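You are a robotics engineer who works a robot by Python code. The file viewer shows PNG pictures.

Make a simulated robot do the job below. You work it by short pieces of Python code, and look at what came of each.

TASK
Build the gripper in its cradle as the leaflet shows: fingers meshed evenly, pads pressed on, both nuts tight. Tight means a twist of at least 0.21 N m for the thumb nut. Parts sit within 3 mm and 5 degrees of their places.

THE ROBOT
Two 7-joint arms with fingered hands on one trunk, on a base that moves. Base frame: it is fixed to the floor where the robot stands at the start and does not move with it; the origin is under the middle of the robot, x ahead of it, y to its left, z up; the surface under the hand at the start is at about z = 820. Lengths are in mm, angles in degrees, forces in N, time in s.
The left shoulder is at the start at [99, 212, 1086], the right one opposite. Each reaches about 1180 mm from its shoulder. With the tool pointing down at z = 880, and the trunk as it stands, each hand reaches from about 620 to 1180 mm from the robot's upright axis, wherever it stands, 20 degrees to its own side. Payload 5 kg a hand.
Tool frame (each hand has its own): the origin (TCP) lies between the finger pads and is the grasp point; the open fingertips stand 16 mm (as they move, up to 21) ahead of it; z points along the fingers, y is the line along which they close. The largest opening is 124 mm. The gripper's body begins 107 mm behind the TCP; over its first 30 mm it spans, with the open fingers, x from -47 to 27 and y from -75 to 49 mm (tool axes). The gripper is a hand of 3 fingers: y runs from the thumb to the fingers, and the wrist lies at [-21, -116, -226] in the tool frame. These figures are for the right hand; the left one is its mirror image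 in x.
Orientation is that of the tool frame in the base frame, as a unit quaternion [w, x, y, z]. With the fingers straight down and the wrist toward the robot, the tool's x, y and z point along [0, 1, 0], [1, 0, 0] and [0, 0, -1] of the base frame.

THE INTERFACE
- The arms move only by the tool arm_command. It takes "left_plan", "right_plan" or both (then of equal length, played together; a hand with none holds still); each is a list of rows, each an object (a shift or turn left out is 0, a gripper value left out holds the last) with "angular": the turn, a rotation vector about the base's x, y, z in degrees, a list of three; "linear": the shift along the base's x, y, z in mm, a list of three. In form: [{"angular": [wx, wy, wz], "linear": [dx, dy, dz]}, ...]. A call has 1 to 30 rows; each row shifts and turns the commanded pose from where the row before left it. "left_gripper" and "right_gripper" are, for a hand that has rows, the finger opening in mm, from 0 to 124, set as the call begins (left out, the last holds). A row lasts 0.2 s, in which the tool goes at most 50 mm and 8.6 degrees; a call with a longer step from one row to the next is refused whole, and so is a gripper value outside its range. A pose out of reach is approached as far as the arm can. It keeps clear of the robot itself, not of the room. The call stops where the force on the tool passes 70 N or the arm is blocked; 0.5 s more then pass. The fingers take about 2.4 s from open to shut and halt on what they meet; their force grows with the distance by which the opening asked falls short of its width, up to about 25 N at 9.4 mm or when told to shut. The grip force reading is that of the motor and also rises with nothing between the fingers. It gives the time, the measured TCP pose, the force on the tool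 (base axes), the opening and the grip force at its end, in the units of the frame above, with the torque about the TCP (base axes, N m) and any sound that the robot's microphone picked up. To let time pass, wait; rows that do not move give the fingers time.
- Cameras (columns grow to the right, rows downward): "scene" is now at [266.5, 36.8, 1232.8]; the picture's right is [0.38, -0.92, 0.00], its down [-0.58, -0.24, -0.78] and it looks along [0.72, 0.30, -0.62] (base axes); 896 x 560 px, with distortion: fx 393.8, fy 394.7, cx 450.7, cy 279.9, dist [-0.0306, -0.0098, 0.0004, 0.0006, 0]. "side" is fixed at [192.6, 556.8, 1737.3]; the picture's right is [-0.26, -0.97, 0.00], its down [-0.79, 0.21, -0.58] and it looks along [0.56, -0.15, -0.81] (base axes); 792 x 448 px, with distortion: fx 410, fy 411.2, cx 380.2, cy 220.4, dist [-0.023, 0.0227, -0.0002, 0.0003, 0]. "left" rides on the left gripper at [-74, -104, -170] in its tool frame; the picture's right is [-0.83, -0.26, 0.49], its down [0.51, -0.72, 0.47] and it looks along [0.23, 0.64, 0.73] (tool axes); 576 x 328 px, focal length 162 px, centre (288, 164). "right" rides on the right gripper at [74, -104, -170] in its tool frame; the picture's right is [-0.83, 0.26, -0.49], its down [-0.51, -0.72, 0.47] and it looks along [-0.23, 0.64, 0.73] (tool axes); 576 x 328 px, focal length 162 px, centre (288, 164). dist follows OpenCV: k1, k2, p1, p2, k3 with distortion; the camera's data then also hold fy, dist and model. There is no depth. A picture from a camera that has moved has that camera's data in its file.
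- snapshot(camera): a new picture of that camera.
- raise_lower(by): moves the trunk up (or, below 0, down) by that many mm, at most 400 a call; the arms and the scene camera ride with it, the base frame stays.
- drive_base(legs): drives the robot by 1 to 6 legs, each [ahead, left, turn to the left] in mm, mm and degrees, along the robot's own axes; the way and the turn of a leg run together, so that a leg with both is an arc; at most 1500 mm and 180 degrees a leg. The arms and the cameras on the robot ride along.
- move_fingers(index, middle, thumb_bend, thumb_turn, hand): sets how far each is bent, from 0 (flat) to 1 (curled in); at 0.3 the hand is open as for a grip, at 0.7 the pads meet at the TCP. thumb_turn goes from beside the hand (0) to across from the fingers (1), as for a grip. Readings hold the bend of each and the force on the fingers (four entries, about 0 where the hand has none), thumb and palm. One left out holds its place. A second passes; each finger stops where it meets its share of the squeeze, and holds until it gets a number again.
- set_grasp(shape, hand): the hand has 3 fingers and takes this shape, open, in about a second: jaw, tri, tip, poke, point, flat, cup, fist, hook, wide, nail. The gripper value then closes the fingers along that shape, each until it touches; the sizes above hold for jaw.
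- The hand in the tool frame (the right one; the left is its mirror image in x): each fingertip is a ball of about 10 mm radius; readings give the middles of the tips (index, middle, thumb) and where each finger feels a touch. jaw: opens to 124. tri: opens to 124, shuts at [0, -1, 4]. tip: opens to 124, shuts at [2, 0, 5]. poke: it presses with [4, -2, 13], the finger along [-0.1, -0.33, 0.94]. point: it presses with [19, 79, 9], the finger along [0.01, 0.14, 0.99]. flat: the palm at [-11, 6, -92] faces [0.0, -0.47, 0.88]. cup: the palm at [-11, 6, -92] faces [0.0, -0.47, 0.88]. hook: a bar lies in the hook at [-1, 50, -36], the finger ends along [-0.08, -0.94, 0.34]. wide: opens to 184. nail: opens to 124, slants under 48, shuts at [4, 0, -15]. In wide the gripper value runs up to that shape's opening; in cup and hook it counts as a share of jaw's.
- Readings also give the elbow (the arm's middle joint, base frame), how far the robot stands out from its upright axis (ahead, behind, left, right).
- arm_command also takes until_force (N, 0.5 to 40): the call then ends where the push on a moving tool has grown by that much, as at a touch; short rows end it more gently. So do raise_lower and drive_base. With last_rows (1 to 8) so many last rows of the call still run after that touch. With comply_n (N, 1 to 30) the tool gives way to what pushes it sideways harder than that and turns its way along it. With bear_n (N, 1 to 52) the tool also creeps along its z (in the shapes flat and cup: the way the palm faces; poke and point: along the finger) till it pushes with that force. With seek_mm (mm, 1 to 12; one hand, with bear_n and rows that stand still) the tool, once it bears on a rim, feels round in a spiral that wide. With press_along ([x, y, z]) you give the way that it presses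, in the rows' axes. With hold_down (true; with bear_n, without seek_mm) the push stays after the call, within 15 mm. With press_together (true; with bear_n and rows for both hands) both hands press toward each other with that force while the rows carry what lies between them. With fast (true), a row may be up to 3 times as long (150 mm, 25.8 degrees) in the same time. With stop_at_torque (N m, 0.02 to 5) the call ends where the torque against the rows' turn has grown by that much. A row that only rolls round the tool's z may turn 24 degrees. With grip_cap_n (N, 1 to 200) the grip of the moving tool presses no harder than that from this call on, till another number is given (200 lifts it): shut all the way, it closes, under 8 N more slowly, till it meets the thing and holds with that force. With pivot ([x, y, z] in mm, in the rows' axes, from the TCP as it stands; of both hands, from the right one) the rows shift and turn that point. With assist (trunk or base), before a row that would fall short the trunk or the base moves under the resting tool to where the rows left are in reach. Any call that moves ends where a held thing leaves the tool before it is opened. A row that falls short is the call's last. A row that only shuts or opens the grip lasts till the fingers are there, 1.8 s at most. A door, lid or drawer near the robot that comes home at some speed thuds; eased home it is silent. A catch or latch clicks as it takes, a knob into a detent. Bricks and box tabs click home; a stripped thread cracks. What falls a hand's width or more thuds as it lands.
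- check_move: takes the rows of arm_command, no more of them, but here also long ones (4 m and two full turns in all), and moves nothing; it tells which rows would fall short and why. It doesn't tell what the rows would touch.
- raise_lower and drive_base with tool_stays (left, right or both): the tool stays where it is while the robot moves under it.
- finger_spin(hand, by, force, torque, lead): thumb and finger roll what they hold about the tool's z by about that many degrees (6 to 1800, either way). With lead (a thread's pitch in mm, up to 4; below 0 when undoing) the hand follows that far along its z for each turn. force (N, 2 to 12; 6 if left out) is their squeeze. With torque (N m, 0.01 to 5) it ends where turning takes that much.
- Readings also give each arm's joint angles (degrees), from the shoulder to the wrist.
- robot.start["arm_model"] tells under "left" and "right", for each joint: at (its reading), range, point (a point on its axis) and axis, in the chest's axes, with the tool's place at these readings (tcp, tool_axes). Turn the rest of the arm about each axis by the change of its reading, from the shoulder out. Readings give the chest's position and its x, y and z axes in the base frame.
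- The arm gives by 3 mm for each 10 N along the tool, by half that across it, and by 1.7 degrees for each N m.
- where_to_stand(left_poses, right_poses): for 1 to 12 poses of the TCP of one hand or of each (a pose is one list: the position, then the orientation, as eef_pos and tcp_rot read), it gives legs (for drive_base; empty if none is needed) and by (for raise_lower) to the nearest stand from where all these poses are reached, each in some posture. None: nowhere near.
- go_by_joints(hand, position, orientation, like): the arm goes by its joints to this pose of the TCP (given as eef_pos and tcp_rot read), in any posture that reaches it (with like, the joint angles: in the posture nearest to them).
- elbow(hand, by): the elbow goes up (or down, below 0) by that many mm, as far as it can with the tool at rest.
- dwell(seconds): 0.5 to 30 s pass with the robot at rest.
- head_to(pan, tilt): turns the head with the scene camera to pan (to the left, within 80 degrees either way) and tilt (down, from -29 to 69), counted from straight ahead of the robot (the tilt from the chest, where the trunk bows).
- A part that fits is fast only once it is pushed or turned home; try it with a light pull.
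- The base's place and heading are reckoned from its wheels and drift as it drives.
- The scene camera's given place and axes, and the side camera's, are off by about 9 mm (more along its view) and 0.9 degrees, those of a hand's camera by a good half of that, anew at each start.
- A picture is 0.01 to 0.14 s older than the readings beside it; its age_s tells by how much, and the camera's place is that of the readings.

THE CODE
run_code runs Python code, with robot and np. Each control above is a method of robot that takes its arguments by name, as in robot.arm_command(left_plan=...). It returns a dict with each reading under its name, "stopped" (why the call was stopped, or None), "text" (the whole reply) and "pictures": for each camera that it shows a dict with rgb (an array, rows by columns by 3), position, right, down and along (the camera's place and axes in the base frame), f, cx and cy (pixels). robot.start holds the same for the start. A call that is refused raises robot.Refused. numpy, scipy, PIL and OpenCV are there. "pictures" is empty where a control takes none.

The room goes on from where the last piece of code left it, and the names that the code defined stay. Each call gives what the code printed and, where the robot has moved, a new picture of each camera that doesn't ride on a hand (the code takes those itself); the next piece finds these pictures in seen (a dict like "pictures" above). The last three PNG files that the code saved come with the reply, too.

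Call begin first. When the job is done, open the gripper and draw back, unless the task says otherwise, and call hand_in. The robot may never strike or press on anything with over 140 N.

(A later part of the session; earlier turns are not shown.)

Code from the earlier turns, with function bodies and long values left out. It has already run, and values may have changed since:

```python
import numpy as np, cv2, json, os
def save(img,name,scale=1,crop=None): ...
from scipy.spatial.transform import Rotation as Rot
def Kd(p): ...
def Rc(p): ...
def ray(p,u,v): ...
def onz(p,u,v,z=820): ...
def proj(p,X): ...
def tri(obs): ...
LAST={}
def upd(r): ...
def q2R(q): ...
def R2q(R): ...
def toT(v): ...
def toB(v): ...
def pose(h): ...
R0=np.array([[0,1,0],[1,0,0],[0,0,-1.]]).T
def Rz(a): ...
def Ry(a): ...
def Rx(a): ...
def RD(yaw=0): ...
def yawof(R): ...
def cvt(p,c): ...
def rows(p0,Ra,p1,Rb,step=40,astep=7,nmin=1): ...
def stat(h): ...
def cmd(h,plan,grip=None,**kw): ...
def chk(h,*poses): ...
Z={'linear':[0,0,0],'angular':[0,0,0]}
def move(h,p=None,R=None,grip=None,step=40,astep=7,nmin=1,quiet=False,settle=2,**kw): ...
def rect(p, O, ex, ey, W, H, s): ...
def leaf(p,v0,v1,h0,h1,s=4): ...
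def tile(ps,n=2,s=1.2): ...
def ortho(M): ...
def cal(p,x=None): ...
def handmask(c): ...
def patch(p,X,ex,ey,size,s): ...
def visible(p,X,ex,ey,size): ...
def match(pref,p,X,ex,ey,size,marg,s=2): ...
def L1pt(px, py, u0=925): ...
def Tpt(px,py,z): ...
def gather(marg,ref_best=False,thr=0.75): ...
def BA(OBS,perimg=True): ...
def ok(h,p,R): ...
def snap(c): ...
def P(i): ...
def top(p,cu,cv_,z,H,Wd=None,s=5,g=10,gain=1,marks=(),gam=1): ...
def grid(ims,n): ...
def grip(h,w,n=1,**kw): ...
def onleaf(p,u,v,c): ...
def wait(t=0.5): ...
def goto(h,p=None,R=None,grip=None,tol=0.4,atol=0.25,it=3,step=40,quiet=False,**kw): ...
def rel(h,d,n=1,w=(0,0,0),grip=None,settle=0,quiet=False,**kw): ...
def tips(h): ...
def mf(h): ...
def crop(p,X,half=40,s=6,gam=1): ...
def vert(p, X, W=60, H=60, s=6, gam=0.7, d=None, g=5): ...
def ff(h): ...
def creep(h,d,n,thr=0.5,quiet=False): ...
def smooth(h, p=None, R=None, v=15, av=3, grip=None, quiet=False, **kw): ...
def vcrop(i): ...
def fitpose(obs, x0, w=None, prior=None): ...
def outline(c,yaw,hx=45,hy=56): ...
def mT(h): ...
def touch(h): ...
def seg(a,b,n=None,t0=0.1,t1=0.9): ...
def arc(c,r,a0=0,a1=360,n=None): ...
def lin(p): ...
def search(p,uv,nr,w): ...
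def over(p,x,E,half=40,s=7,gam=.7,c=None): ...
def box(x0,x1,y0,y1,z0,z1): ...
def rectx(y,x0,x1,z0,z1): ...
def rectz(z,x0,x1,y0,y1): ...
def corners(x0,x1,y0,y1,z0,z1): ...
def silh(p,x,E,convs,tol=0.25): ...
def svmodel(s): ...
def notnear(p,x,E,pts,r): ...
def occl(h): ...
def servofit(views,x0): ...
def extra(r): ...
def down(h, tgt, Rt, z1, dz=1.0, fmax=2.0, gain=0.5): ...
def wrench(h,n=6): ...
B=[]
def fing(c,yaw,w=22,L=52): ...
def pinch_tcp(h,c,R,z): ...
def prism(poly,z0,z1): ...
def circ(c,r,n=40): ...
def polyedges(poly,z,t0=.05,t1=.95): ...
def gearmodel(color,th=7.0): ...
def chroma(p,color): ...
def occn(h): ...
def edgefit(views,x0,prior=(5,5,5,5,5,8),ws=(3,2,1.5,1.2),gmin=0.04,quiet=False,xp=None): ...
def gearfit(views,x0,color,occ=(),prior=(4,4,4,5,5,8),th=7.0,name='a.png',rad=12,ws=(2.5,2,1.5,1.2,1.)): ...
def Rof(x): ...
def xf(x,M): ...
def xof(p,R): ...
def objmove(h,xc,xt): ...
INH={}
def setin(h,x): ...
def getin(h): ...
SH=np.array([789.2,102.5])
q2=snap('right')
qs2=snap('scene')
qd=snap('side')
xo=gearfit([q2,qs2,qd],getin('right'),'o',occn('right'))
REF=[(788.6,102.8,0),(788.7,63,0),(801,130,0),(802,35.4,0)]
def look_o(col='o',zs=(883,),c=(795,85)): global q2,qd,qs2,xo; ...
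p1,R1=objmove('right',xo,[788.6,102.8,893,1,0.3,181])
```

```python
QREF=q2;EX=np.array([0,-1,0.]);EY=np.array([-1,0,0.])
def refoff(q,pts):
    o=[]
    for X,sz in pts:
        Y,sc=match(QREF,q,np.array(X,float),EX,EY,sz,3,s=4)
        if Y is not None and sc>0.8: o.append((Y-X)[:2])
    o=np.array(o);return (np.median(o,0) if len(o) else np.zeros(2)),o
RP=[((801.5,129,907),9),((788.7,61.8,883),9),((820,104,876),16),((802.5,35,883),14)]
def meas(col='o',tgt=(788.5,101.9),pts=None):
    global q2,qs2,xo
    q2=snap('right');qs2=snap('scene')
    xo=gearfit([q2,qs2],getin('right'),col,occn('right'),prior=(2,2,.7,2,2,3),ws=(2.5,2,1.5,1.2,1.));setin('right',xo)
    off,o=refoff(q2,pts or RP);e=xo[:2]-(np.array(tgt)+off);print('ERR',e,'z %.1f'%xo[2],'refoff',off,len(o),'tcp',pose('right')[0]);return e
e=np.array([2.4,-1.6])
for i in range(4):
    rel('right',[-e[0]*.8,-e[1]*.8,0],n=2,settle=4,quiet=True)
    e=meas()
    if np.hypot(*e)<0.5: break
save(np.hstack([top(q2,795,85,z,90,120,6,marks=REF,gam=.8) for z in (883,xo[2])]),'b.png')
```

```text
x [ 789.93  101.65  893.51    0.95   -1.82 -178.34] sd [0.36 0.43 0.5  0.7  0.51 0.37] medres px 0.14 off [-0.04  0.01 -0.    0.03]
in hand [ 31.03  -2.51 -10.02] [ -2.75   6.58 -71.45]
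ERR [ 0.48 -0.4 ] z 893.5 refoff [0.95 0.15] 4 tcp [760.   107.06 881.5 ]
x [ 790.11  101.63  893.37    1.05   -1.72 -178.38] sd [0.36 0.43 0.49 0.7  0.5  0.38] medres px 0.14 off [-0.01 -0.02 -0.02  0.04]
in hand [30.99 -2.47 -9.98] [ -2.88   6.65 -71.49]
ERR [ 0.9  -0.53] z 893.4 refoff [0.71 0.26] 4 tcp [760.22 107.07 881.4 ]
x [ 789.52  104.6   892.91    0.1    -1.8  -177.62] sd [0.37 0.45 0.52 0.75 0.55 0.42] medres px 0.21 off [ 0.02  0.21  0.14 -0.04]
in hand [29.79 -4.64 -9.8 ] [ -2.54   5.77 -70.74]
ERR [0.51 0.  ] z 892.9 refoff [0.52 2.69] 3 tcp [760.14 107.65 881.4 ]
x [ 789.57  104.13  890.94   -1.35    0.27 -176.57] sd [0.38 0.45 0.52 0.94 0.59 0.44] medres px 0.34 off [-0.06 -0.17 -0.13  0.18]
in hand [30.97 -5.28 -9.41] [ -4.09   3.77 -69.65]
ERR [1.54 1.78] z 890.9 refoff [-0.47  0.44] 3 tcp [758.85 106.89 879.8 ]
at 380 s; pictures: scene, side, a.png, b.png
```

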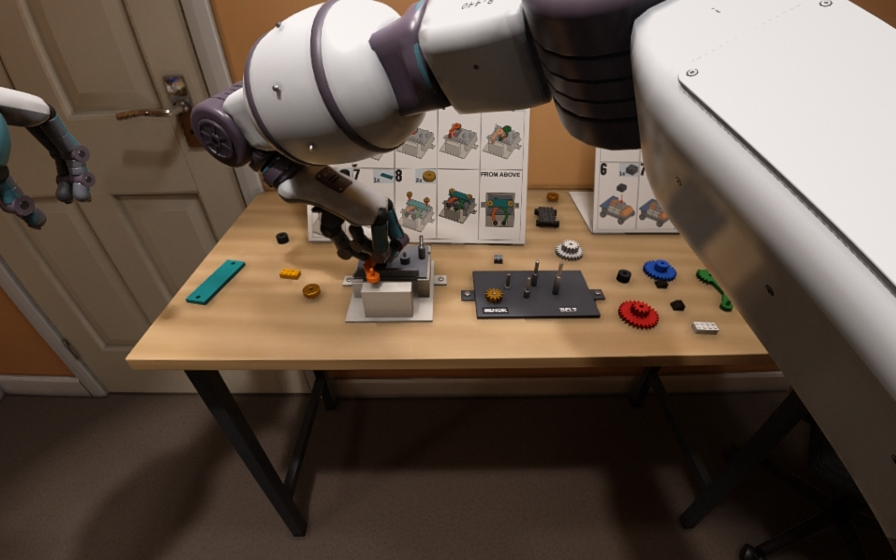

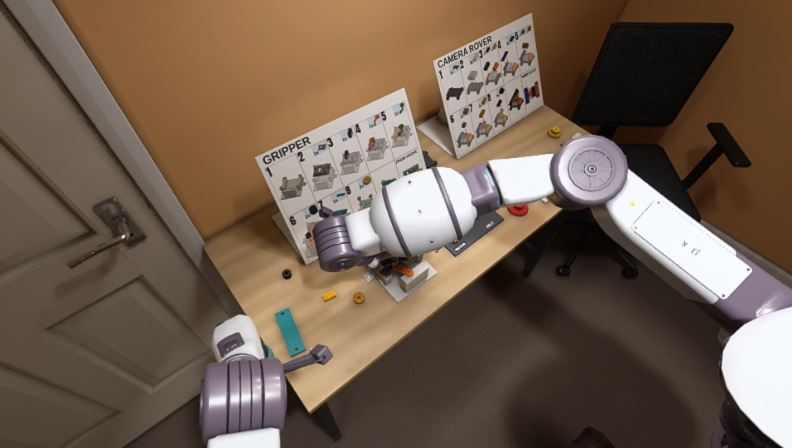

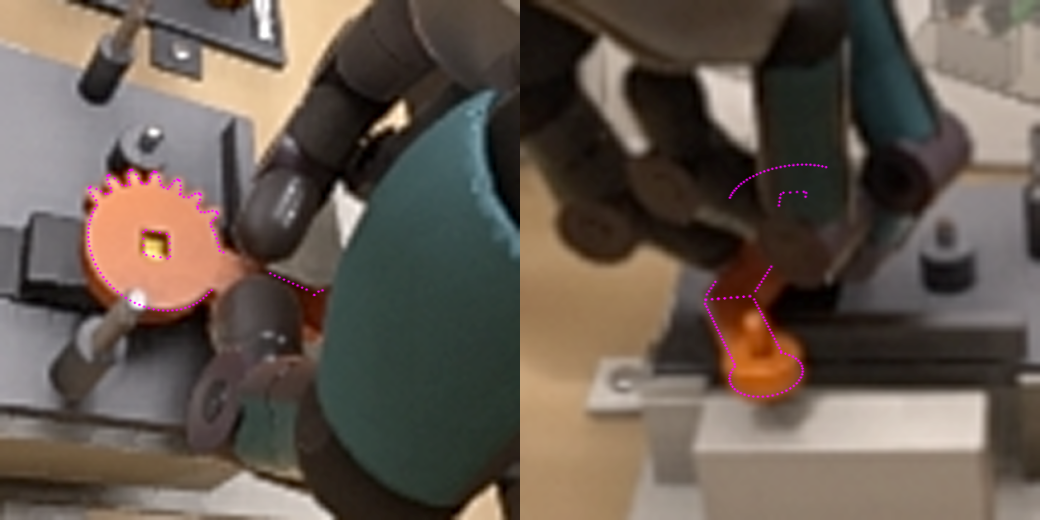

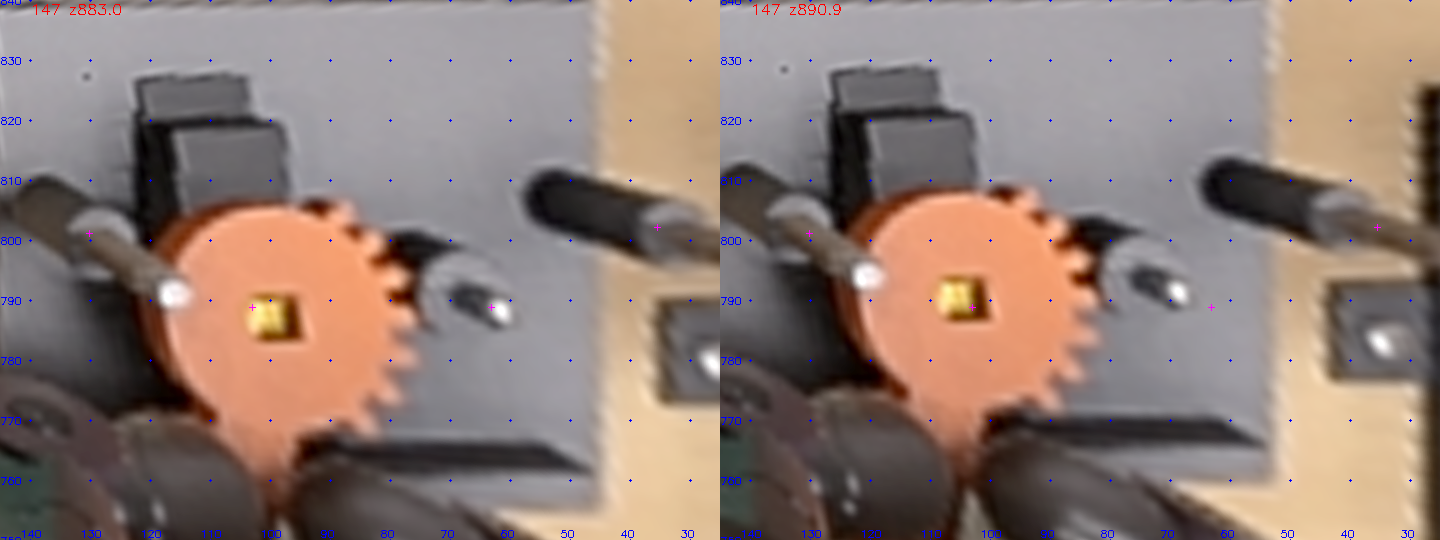

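```python
SHOWT=True
wrench('right',3);print(LAST['right_fingertips'],ff('right'),LAST['right_width'])
q2=snap('right');qs2=snap('scene');qd=snap('side')
xo=gearfit([q2,qs2,qd],[788.3,101.8,886.5,0,9,-178],'o',occn('right'),prior=(2,2,2,5,5,3),ws=(3,2.5,2,1.5,1.2,1.))
```

```text
>> right_touch: [[-0.3, 5.0, -7.1], -, [-1.6, -7.9, -7.5]]
   >> right_touch: [[0.1, 5.1, -7.5], -, [-0.3, -8.0, -7.8]]
   >> right_touch: [[-0.2, 4.9, -7.1], -, [-1.1, -7.9, -6.9]]
F [ 0.39  0.37 -0.2 ] T(Nmm) [  4.11 -16.15 -10.  ] p [758.77 106.7  879.9 ]
[[5.5, 12.2, -14.8], [-14.0, -2.9, -70.7], [2.6, -15.2, -16.0]] [5.5 0.1 0.  0.1 6.3 0.1] 5.9
x [ 789.37  102.7   889.17   -2.31    5.48 -177.72] sd [0.36 0.5  0.74 0.93 0.62 0.4 ] medres px 0.20 off [ 0.08 -0.05  0.05  0.01 -0.2  -0.02]
at 382 s; pictures: scene, side, a.png
```

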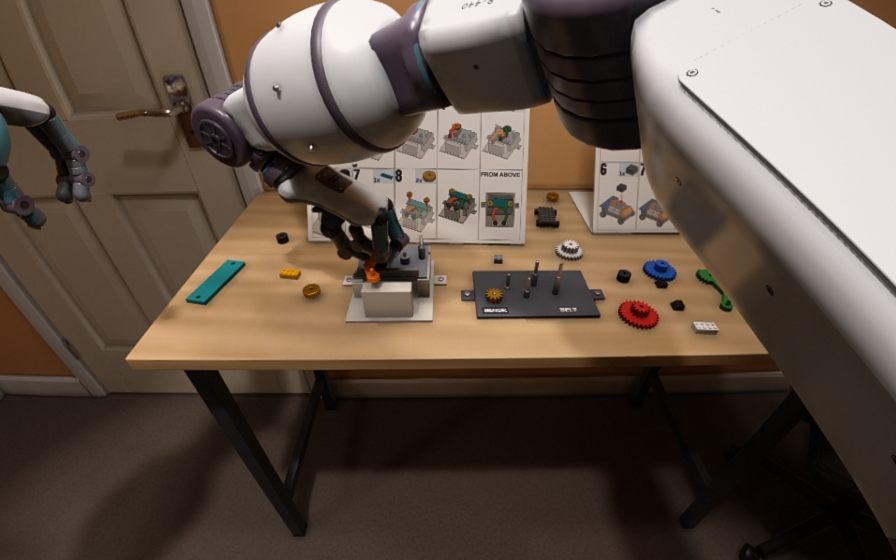

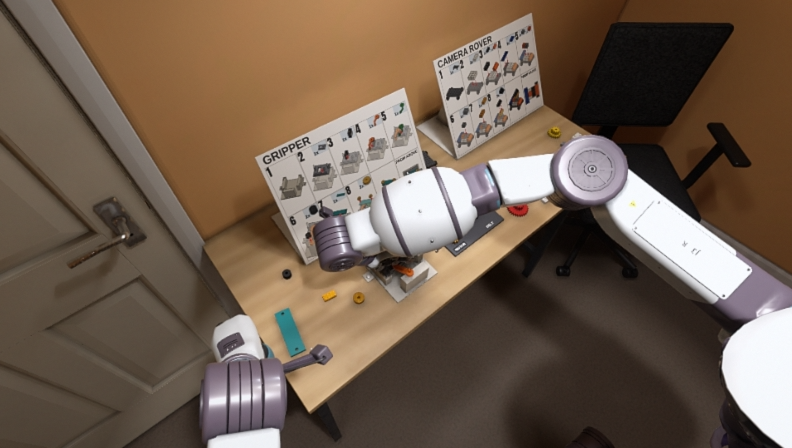

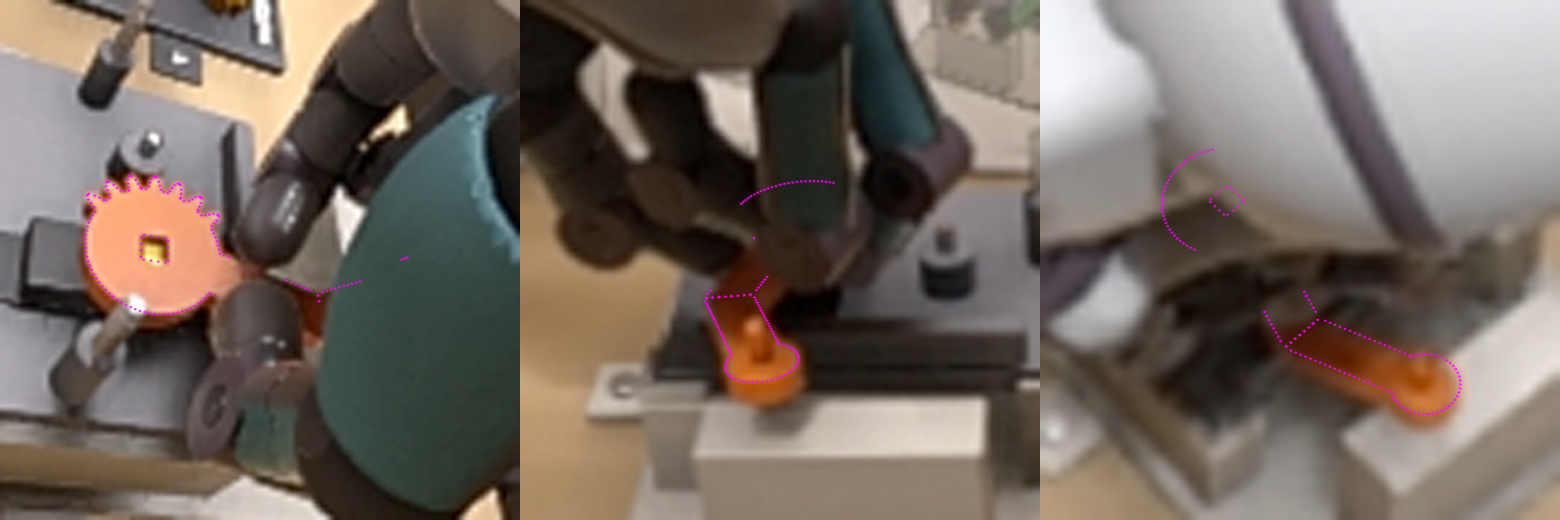

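```python
SHOWT=False
setin('right',xo)
tg=pose('right')[0];Rt=pose('right')[1]
for i in range(5):
    rel('right',[0,0,-1.2],settle=3,quiet=True);print(pose('right')[0],mf('right'),ff('right'),touch('right'))
    if mf('right')[2]>1.2: break
q2=snap('right');qs2=snap('scene');qd=snap('side')
x0=getin('right');x0[:2]=xo[:2];x0[4]=2
xo=gearfit([q2,qs2,qd],x0,'o',occn('right'),prior=(2,2,2,5,5,3),ws=(3,2.5,2,1.5,1.2,1.))
save(np.hstack([top(q2,795,85,z,90,120,6,marks=REF,gam=.8) for z in (883,xo[2])]),'b.png')
```

```text
in hand [31.06 -4.29 -7.43] [ -8.79   1.32 -70.52]
[758.18 108.14 880.  ] [-0.01 -0.3  -0.54] [5.9 0.  0.  0.  6.3 0. ] right_touch: [[0.2, 4.6, -7.2], -, [-1.3, -7.7, -6.6]]
[759.99 107.28 879.6 ] [-0.43  0.55  0.1 ] [5.7 0.  0.  0.1 6.8 0. ] right_touch: [[-0.2, 5.0, -6.7], -, [0.3, -8.1, -7.0]]
[758.3  107.66 877.7 ] [-0.34  0.42  0.5 ] [6.  0.  0.  0.  6.7 0. ] right_touch: [[0.9, 5.6, -7.0], -, [-0.3, -8.2, -6.7]]
[760.   107.06 877.2 ] [-0.27  0.39  0.7 ] [6.2 0.  0.  0.  6.2 0.1] right_touch: [[0.6, 5.5, -7.5], -, [-0.5, -7.2, -6.9]]
[757.86 108.16 874.9 ] [-0.16  0.    0.81] [6.7 0.  0.  0.  6.9 0. ] right_touch: [[1.1, 5.0, -6.6], -, [-0.7, -7.5, -6.7]]
x [ 789.62  103.66  885.93   -1.32   -0.98 -176.84] sd [0.34 0.47 0.65 0.82 0.59 0.38] medres px 0.19 off [ 0.08  0.03  0.06 -0.01 -0.15 -0.08]
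at 386 s; pictures: scene, side, a.png, b.png
```

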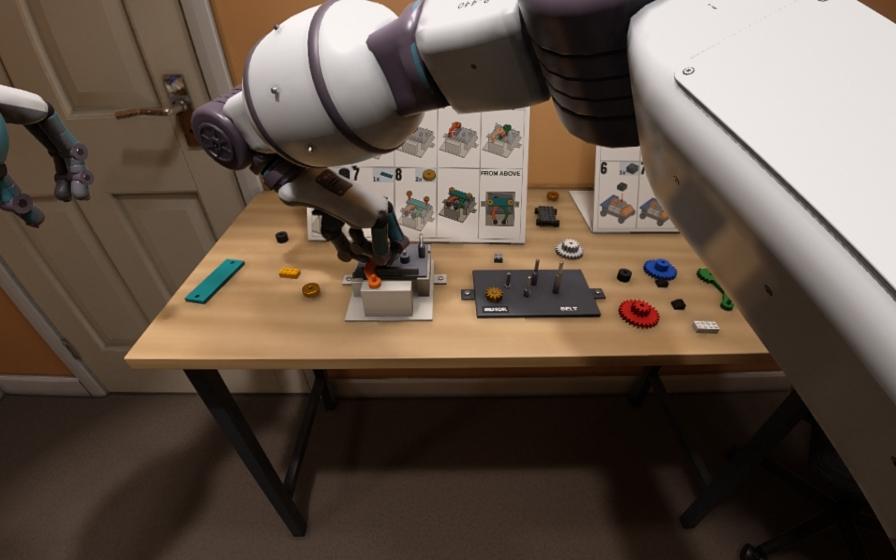

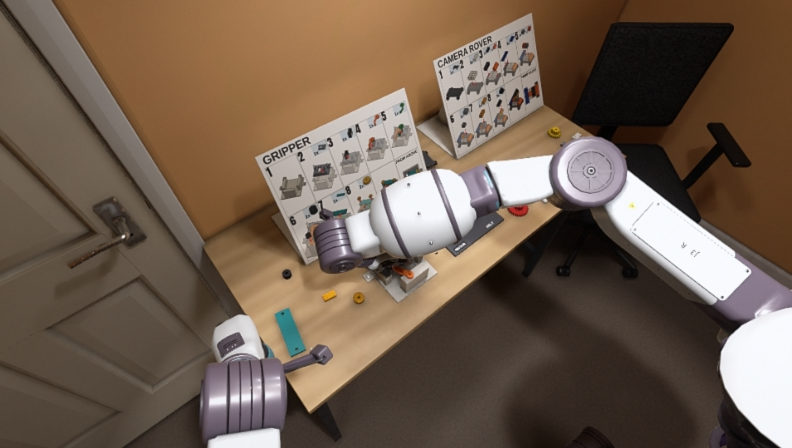

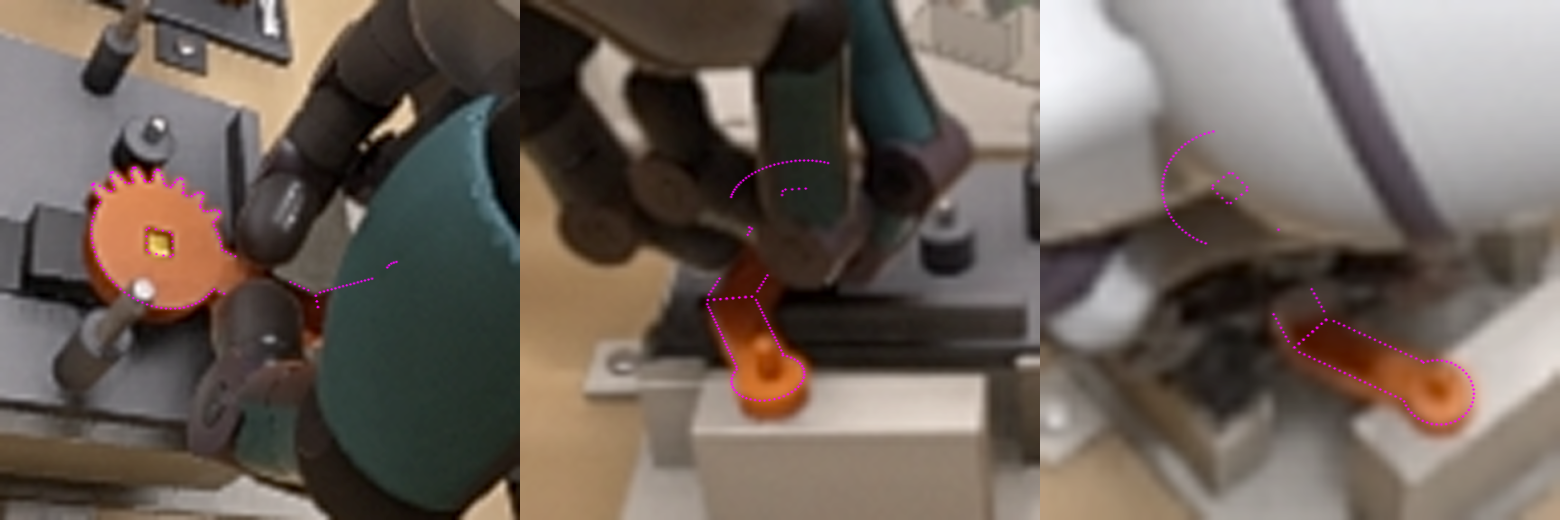

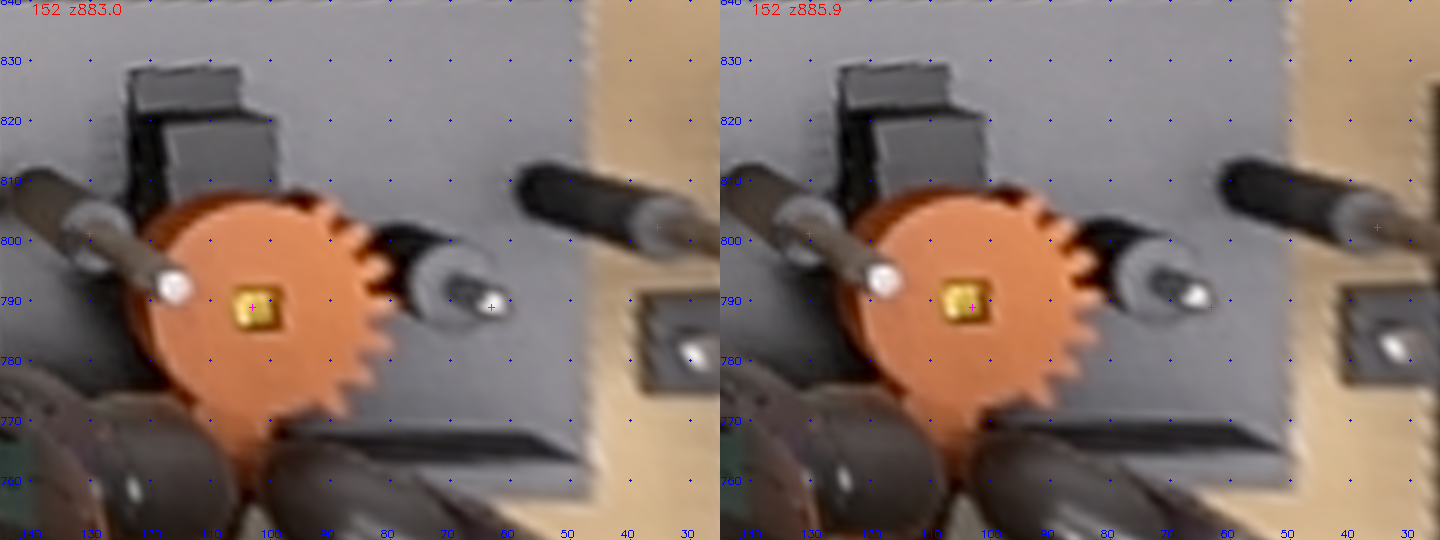

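```python
rel('right',[0.3,1.0,-0.5],settle=3,quiet=True);print(pose('right')[0],mf('right'),ff('right'),touch('right'))
for i in range(4):
    if mf('right')[2]>1.8: break
    rel('right',[0,0,-0.9],settle=3,quiet=True);print(pose('right')[0],mf('right'),ff('right'),touch('right'))
q2=snap('right');qs2=snap('scene');qd=snap('side')
xo=gearfit([q2,qs2,qd],xo-[0,0,1.5,0,0,0],'o',occn('right'),prior=(2,2,2,5,5,3),ws=(3,2.5,2,1.5,1.2,1.))
save(np.hstack([top(q2,795,85,z,90,120,6,marks=REF,gam=.8) for z in (883,xo[2])]),'b.png')
```

```text
[759.66 108.06 875.4 ] [-1.04 -0.53  2.05] [7.  0.  0.  0.  6.7 0. ] right_touch: [[0.7, 4.3, -6.4], -, [-1.2, -7.6, -6.6]]
x [ 788.54  104.8   884.71   -1.24   -3.57 -176.4 ] sd [0.36 0.52 0.75 0.96 0.72 0.42] medres px 0.30 off [ 0.09 -0.08  0.03  0.1  -0.19  0.03]
at 387 s; pictures: scene, side, a.png, b.png
```

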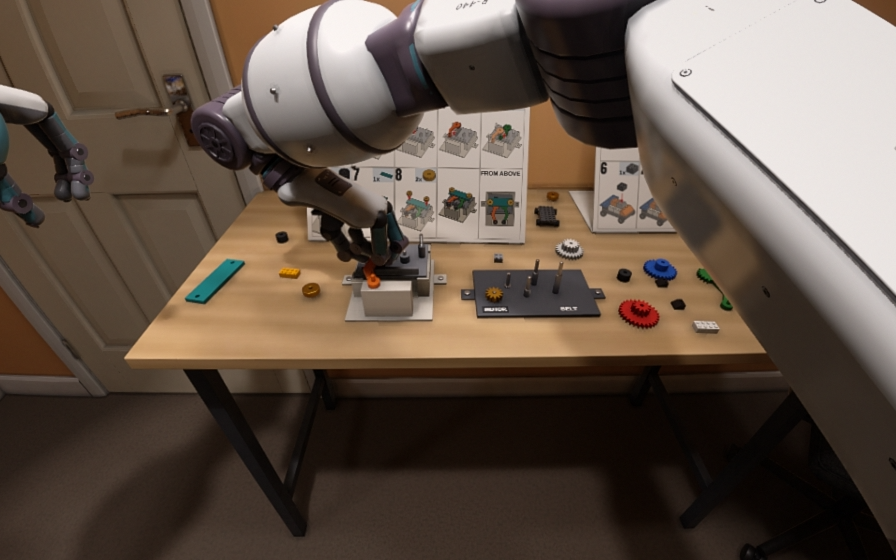

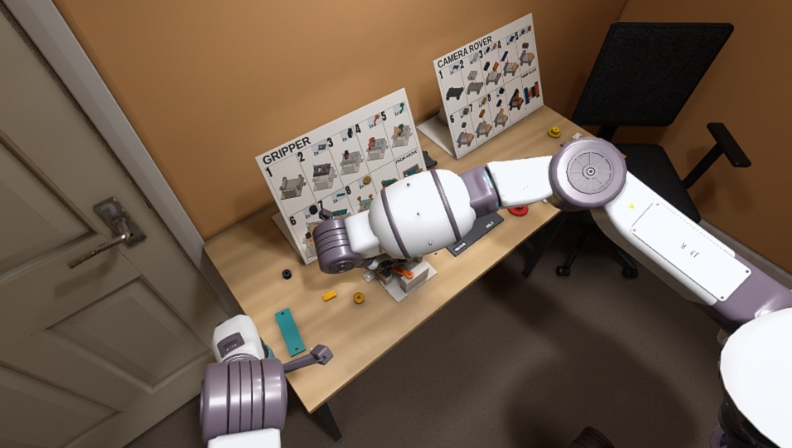

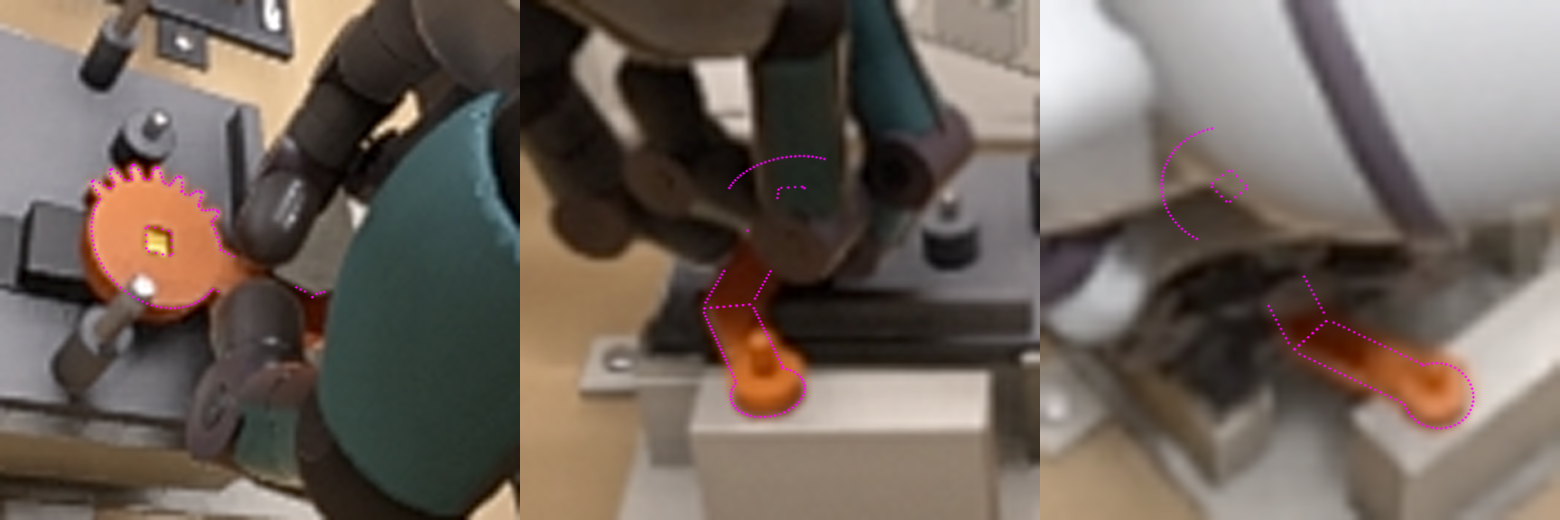

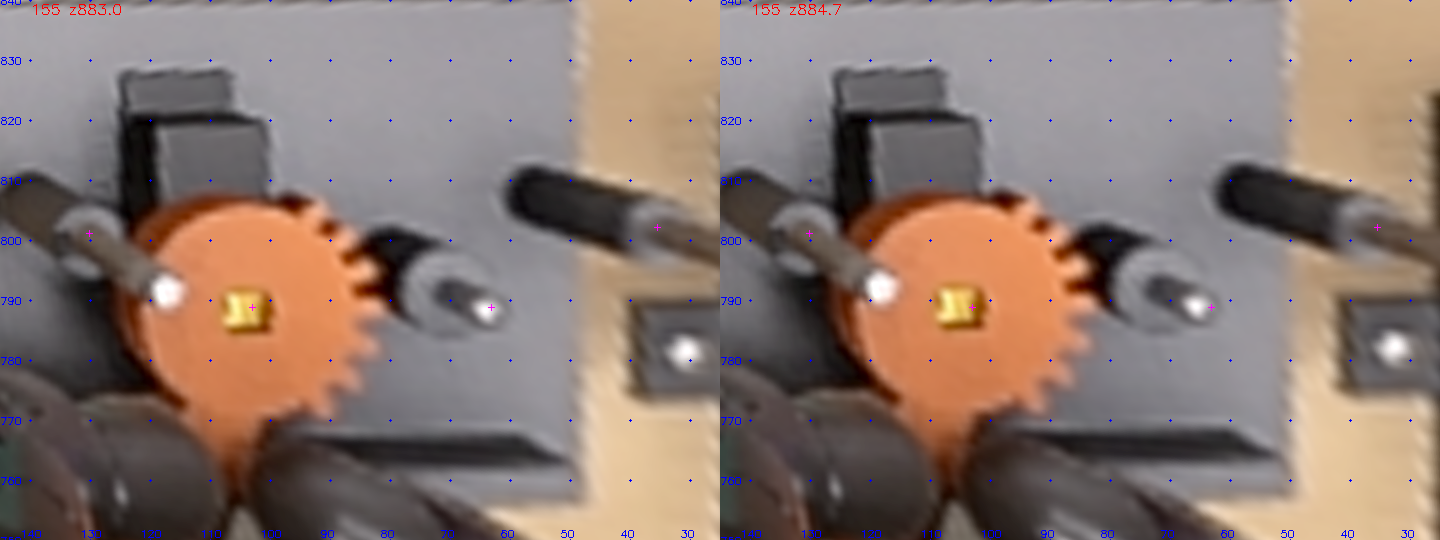

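```python
SHOWT=True
grip('right',14,3);stat('right')
grip('right',24,3);stat('right')
SHOWT=False
smooth('right',pose('right')[0]+[0,0,30],v=6)
q2=snap('right')
smooth('right',[800,-10,935],RD(-60),v=15,av=5);wait(.5)
q3=snap('right');qs2=snap('scene');qd=snap('side')
xo=gearfit([q3,qs2,qd],[789,103,883.5,0,0,182],'o',prior=(2,2,2,3,3,3),ws=(2,1.5,1.2,1.))
save(np.hstack([top(q,770,85,883.5,150,130,5,marks=REF,gam=.8) for q in (q2,q3)]),'b.png')
```

```text
right p [759.98 108.04 874.9 ] yaw -107.1 tilt 6.7 F [-0.62  0.58 -0.2 ] T [-0.01  0.   -0.02] w 13.4 g 0.1 ff [0.1, 0.0, 0.1, 0.0, 0.0, 0.0] stop None
right p [759.98 108.04 874.9 ] yaw -107.1 tilt 6.7 F [0.35 0.07 0.4 ] T [ 0.02 -0.03  0.05] w 24.7 g 0.0 ff [0.1, 0.1, 0.0, 0.0, 0.0, 0.0] stop None
right p [759.73 107.71 904.2 ] yaw -107.1 tilt 6.7 F [-0.32 -0.52 -0.9 ] T [0.02 0.02 0.  ] w 24.7 g 0.0 ff [0.0, 0.1, 0.0, 0.0, 0.0, 0.0] stop None
right p [798.64  -9.33 935.4 ] yaw -60.0 tilt 0.2 F [ 0.72  0.68 -0.8 ] T [-0.01 -0.02 -0.01] w 24.8 g 0.1 ff [0.1, 0.1, 0.0, 0.1, 0.0, 0.0] stop None
x [789.81 102.61 884.66  -0.86  -0.14 182.1 ] sd [0.25 0.19 0.44 1.17 0.32 0.14] medres px 0.18 off [ 0.19 -0.23 -0.25  0.06 -0.19  0.24]
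at 396 s; pictures: scene, side, a.png, b.png
```

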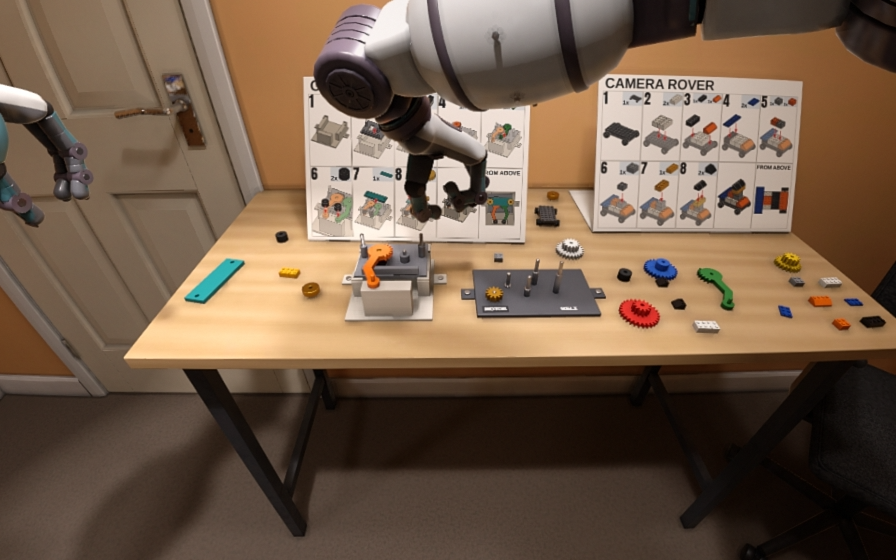

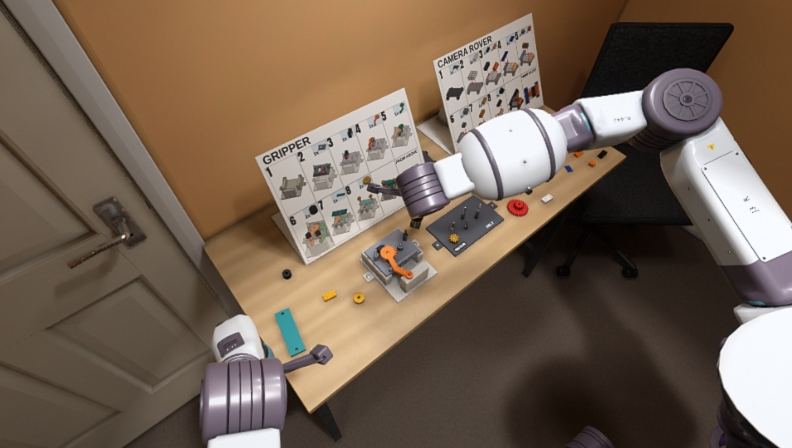

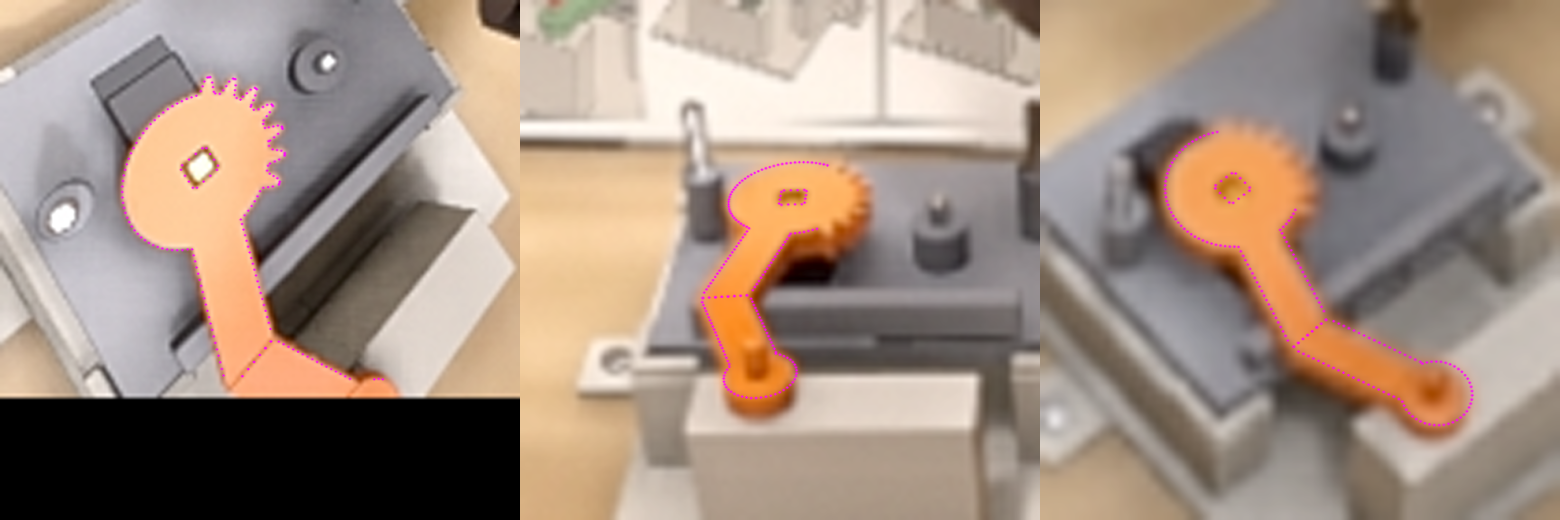

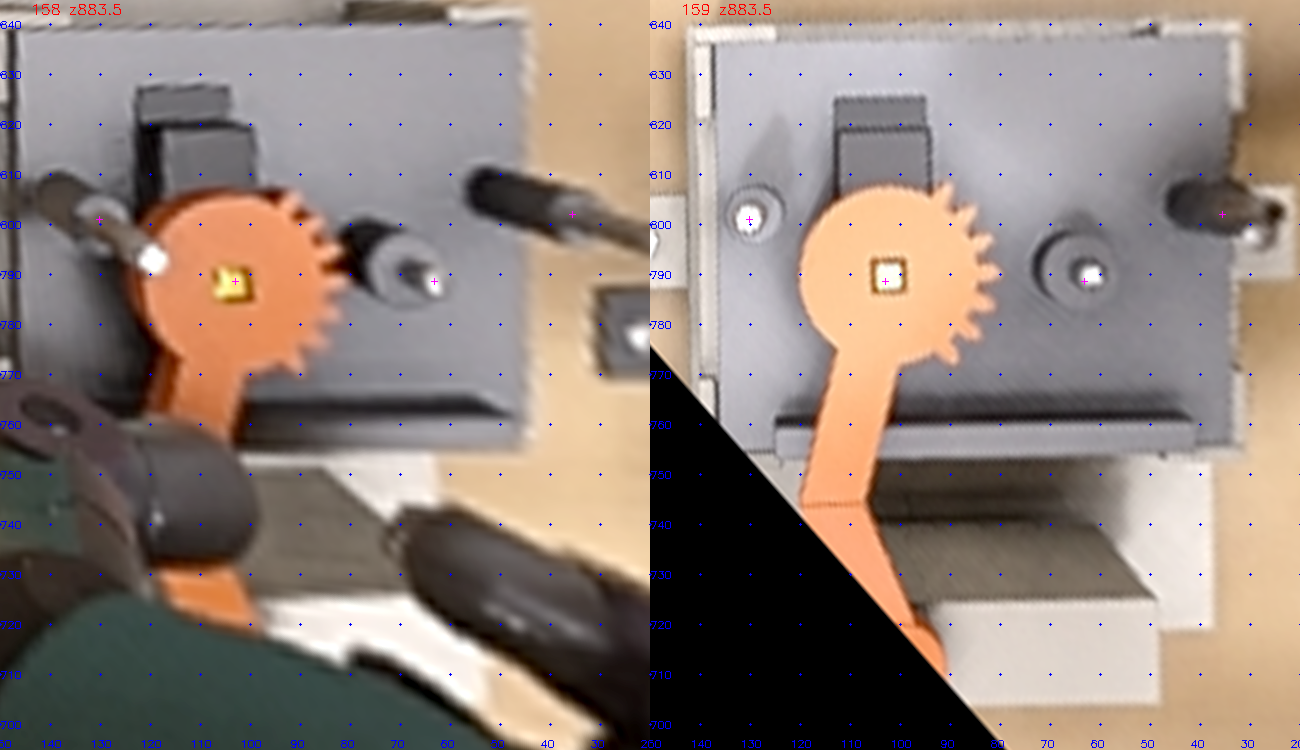

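```python
QA=q3
smooth('right',[780,-460,900],RD(-83.5),v=30,av=5,quiet=True)
grip('right',24,3)
pg=pinch_tcp('right',[775.8,-468.4],RD(-83.5),836)
smooth('right',pg,RD(-83.5),v=12,quiet=True)
goto('right',pg,RD(-83.5),step=10,it=2);print(tips('right'))
q=snap('right');qs=snap('scene')
xg=gearfit([q,B[0],B[1]],[803.6,-465.2,826.6,0,0,170.5],'g',prior=(2,2,.5,.1,.1,2),name='b.png')
save(np.hstack([top(q,780,-465,826.6,110,110,5,marks=[(*t[:2],10) for t in tips('right')[[0,2]]]),crop(q,q['tcp'][0],55,5,.8),crop(qs,q['tcp'][0],55,5,.8)]),'a.png')
```

```text
right p [ 773.35 -470.31  836.  ] yaw -83.6 tilt 0.1 F [-0.08 -0.18 -0.1 ] T [0.01 0.01 0.01] w 24.8 g 0.0 ff [0.0, 0.0, 0.0, 0.0, 0.0, 0.0] stop None
[[ 779.18 -491.28  851.22]
 [ 759.59 -467.89  892.77]
 [ 773.98 -446.48  852.39]]
x [ 803.69 -464.63  826.55   -0.02    0.    170.2 ] sd [0.16 0.19 0.32 0.1  0.1  0.12] medres px 0.25 off [-0.23 -0.11 -0.46  0.22  0.62  0.03]
at 406 s; pictures: scene, side, b.png, a.png
```

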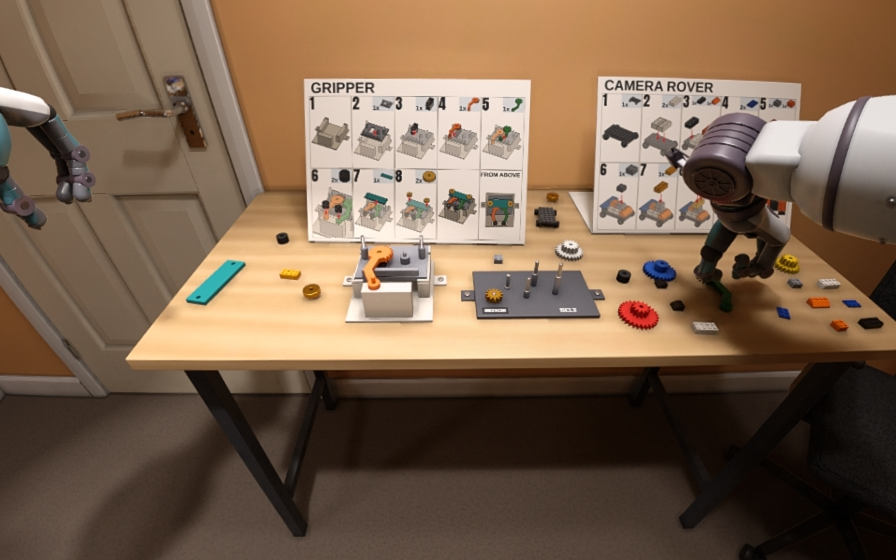

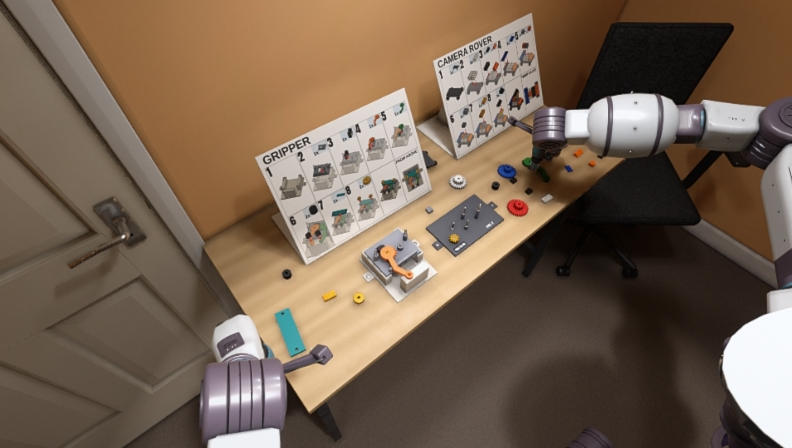

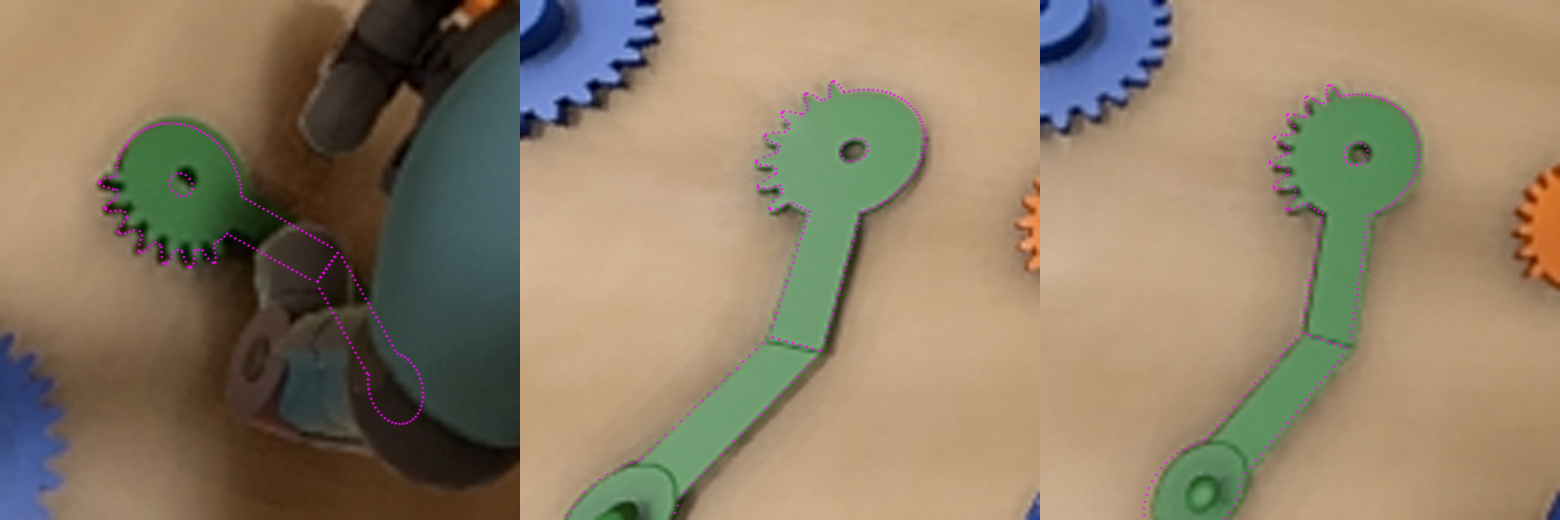

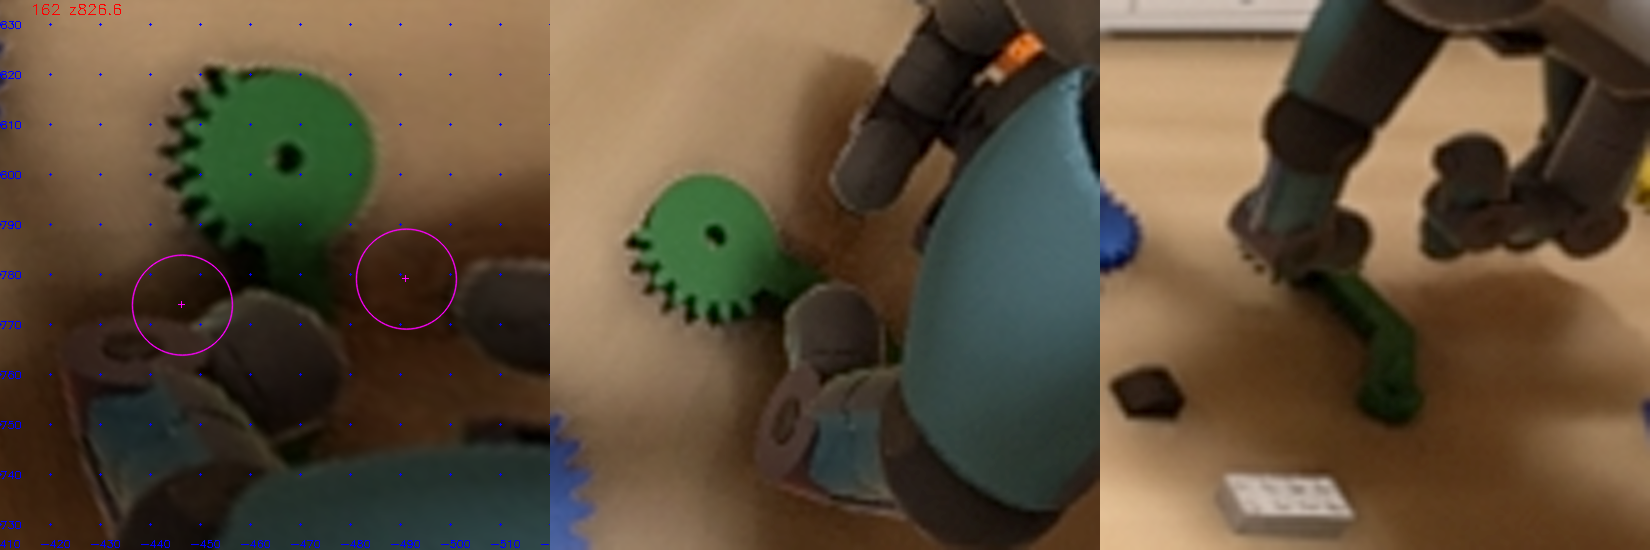

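```python
SHOWT=True
goto('right',pg+[-0.8,-1.5,-15],RD(-83.5),step=5,it=2)
r=cmd('right',[Z]*10,bear_n=3);stat('right');print(tips('right'))
r=cmd('right',[Z]*10,0,bear_n=3,grip_cap_n=5);stat('right');print(tips('right'))
r=rel('right',[0,0,9],n=2,settle=4);print(tips('right'),mf('right'))
r=grip('right',0,6,grip_cap_n=7);stat('right');print(LAST['right_fingertips'],mf('right'))
q2=snap('right');qs2=snap('scene');qd=snap('side')
p=pose('right')[0]
xg=gearfit([q2,qs2],[803.5,-467,p[2]+11.5,0,0,170.5],'g',occn('right'));setin('right',xg)
```

```text
right p [ 772.2  -471.24  820.7 ] yaw -83.6 tilt 0.2 F [-0.79  0.44  0.4 ] T [-0.    0.04  0.  ] w 24.8 g 0.0 ff [0.0, 0.0, 0.0, 0.0, 0.0, 0.0] stop None
   >> right_touch: [[9.6, 15.8, -3.7], -, -]
right p [ 771.24 -470.95  815.5 ] yaw -83.7 tilt 0.3 F [ 0.38 -0.38  4.4 ] T [-0.04 -0.04  0.  ] w 23.7 g 0.1 ff [4.4, 0.1, 0.0, 0.0, 0.0, 0.0] stop None
[[ 778.61 -491.83  830.18]
 [ 757.39 -468.37  872.24]
 [ 771.89 -447.09  831.84]]
   >> right_touch: [[5.9, 4.8, -9.8], -, [2.8, -7.8, -13.2]]
right p [ 772.17 -472.09  815.6 ] yaw -83.7 tilt 0.2 F [ 0.18 -0.08  3.6 ] T [-0.01 -0.05  0.  ] w 7.4 g 5.0 ff [5.6, 0.0, 0.0, 0.1, 3.7, 0.0] stop None
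[[ 778.95 -482.78  830.54]
 [ 759.82 -468.55  883.27]
 [ 773.   -455.97  832.16]]
   >> right_touch: [[4.0, 4.9, -10.9], -, [2.5, -8.4, -12.9]]
right p [ 771.8  -471.94  823.7 ] yaw -83.6 tilt 0.2 F [-0.38 -0.38  0.  ] T [-0.   -0.01  0.  ] w 6.6 g 5.2 ff [4.0, 0.0, 0.1, 0.0, 3.9, 0.1] stop None
[[ 779.17 -482.41  837.6 ]
 [ 759.29 -469.51  892.88]
 [ 772.59 -455.88  840.33]] [-0.04  0.07  0.04]
   >> right_touch: [[4.3, 3.5, -10.0], -, [2.8, -9.0, -11.8]]
right p [ 771.84 -471.85  823.6 ] yaw -83.6 tilt 0.2 F [ 0.25 -0.43 -0.9 ] T [-0.01  0.03  0.01] w 6.3 g 8.0 ff [5.5, 0.1, 0.1, 0.1, 5.3, 0.0] stop None
[[6.2, 11.2, -13.9], [-12.4, -3.0, -71.2], [2.6, -15.9, -16.6]] [ 0.01  0.07 -0.34]
x [ 803.65 -464.42  834.49    2.73    1.56  172.91] sd [0.38 0.73 1.02 0.98 0.85 0.59] medres px 0.14 off [-0.03  0.06  0.04 -0.06]
in hand [ 32.46  -3.87 -10.8 ] [  -1.39    2.8  -103.39]
at 416 s; pictures: scene, side, a.png
```

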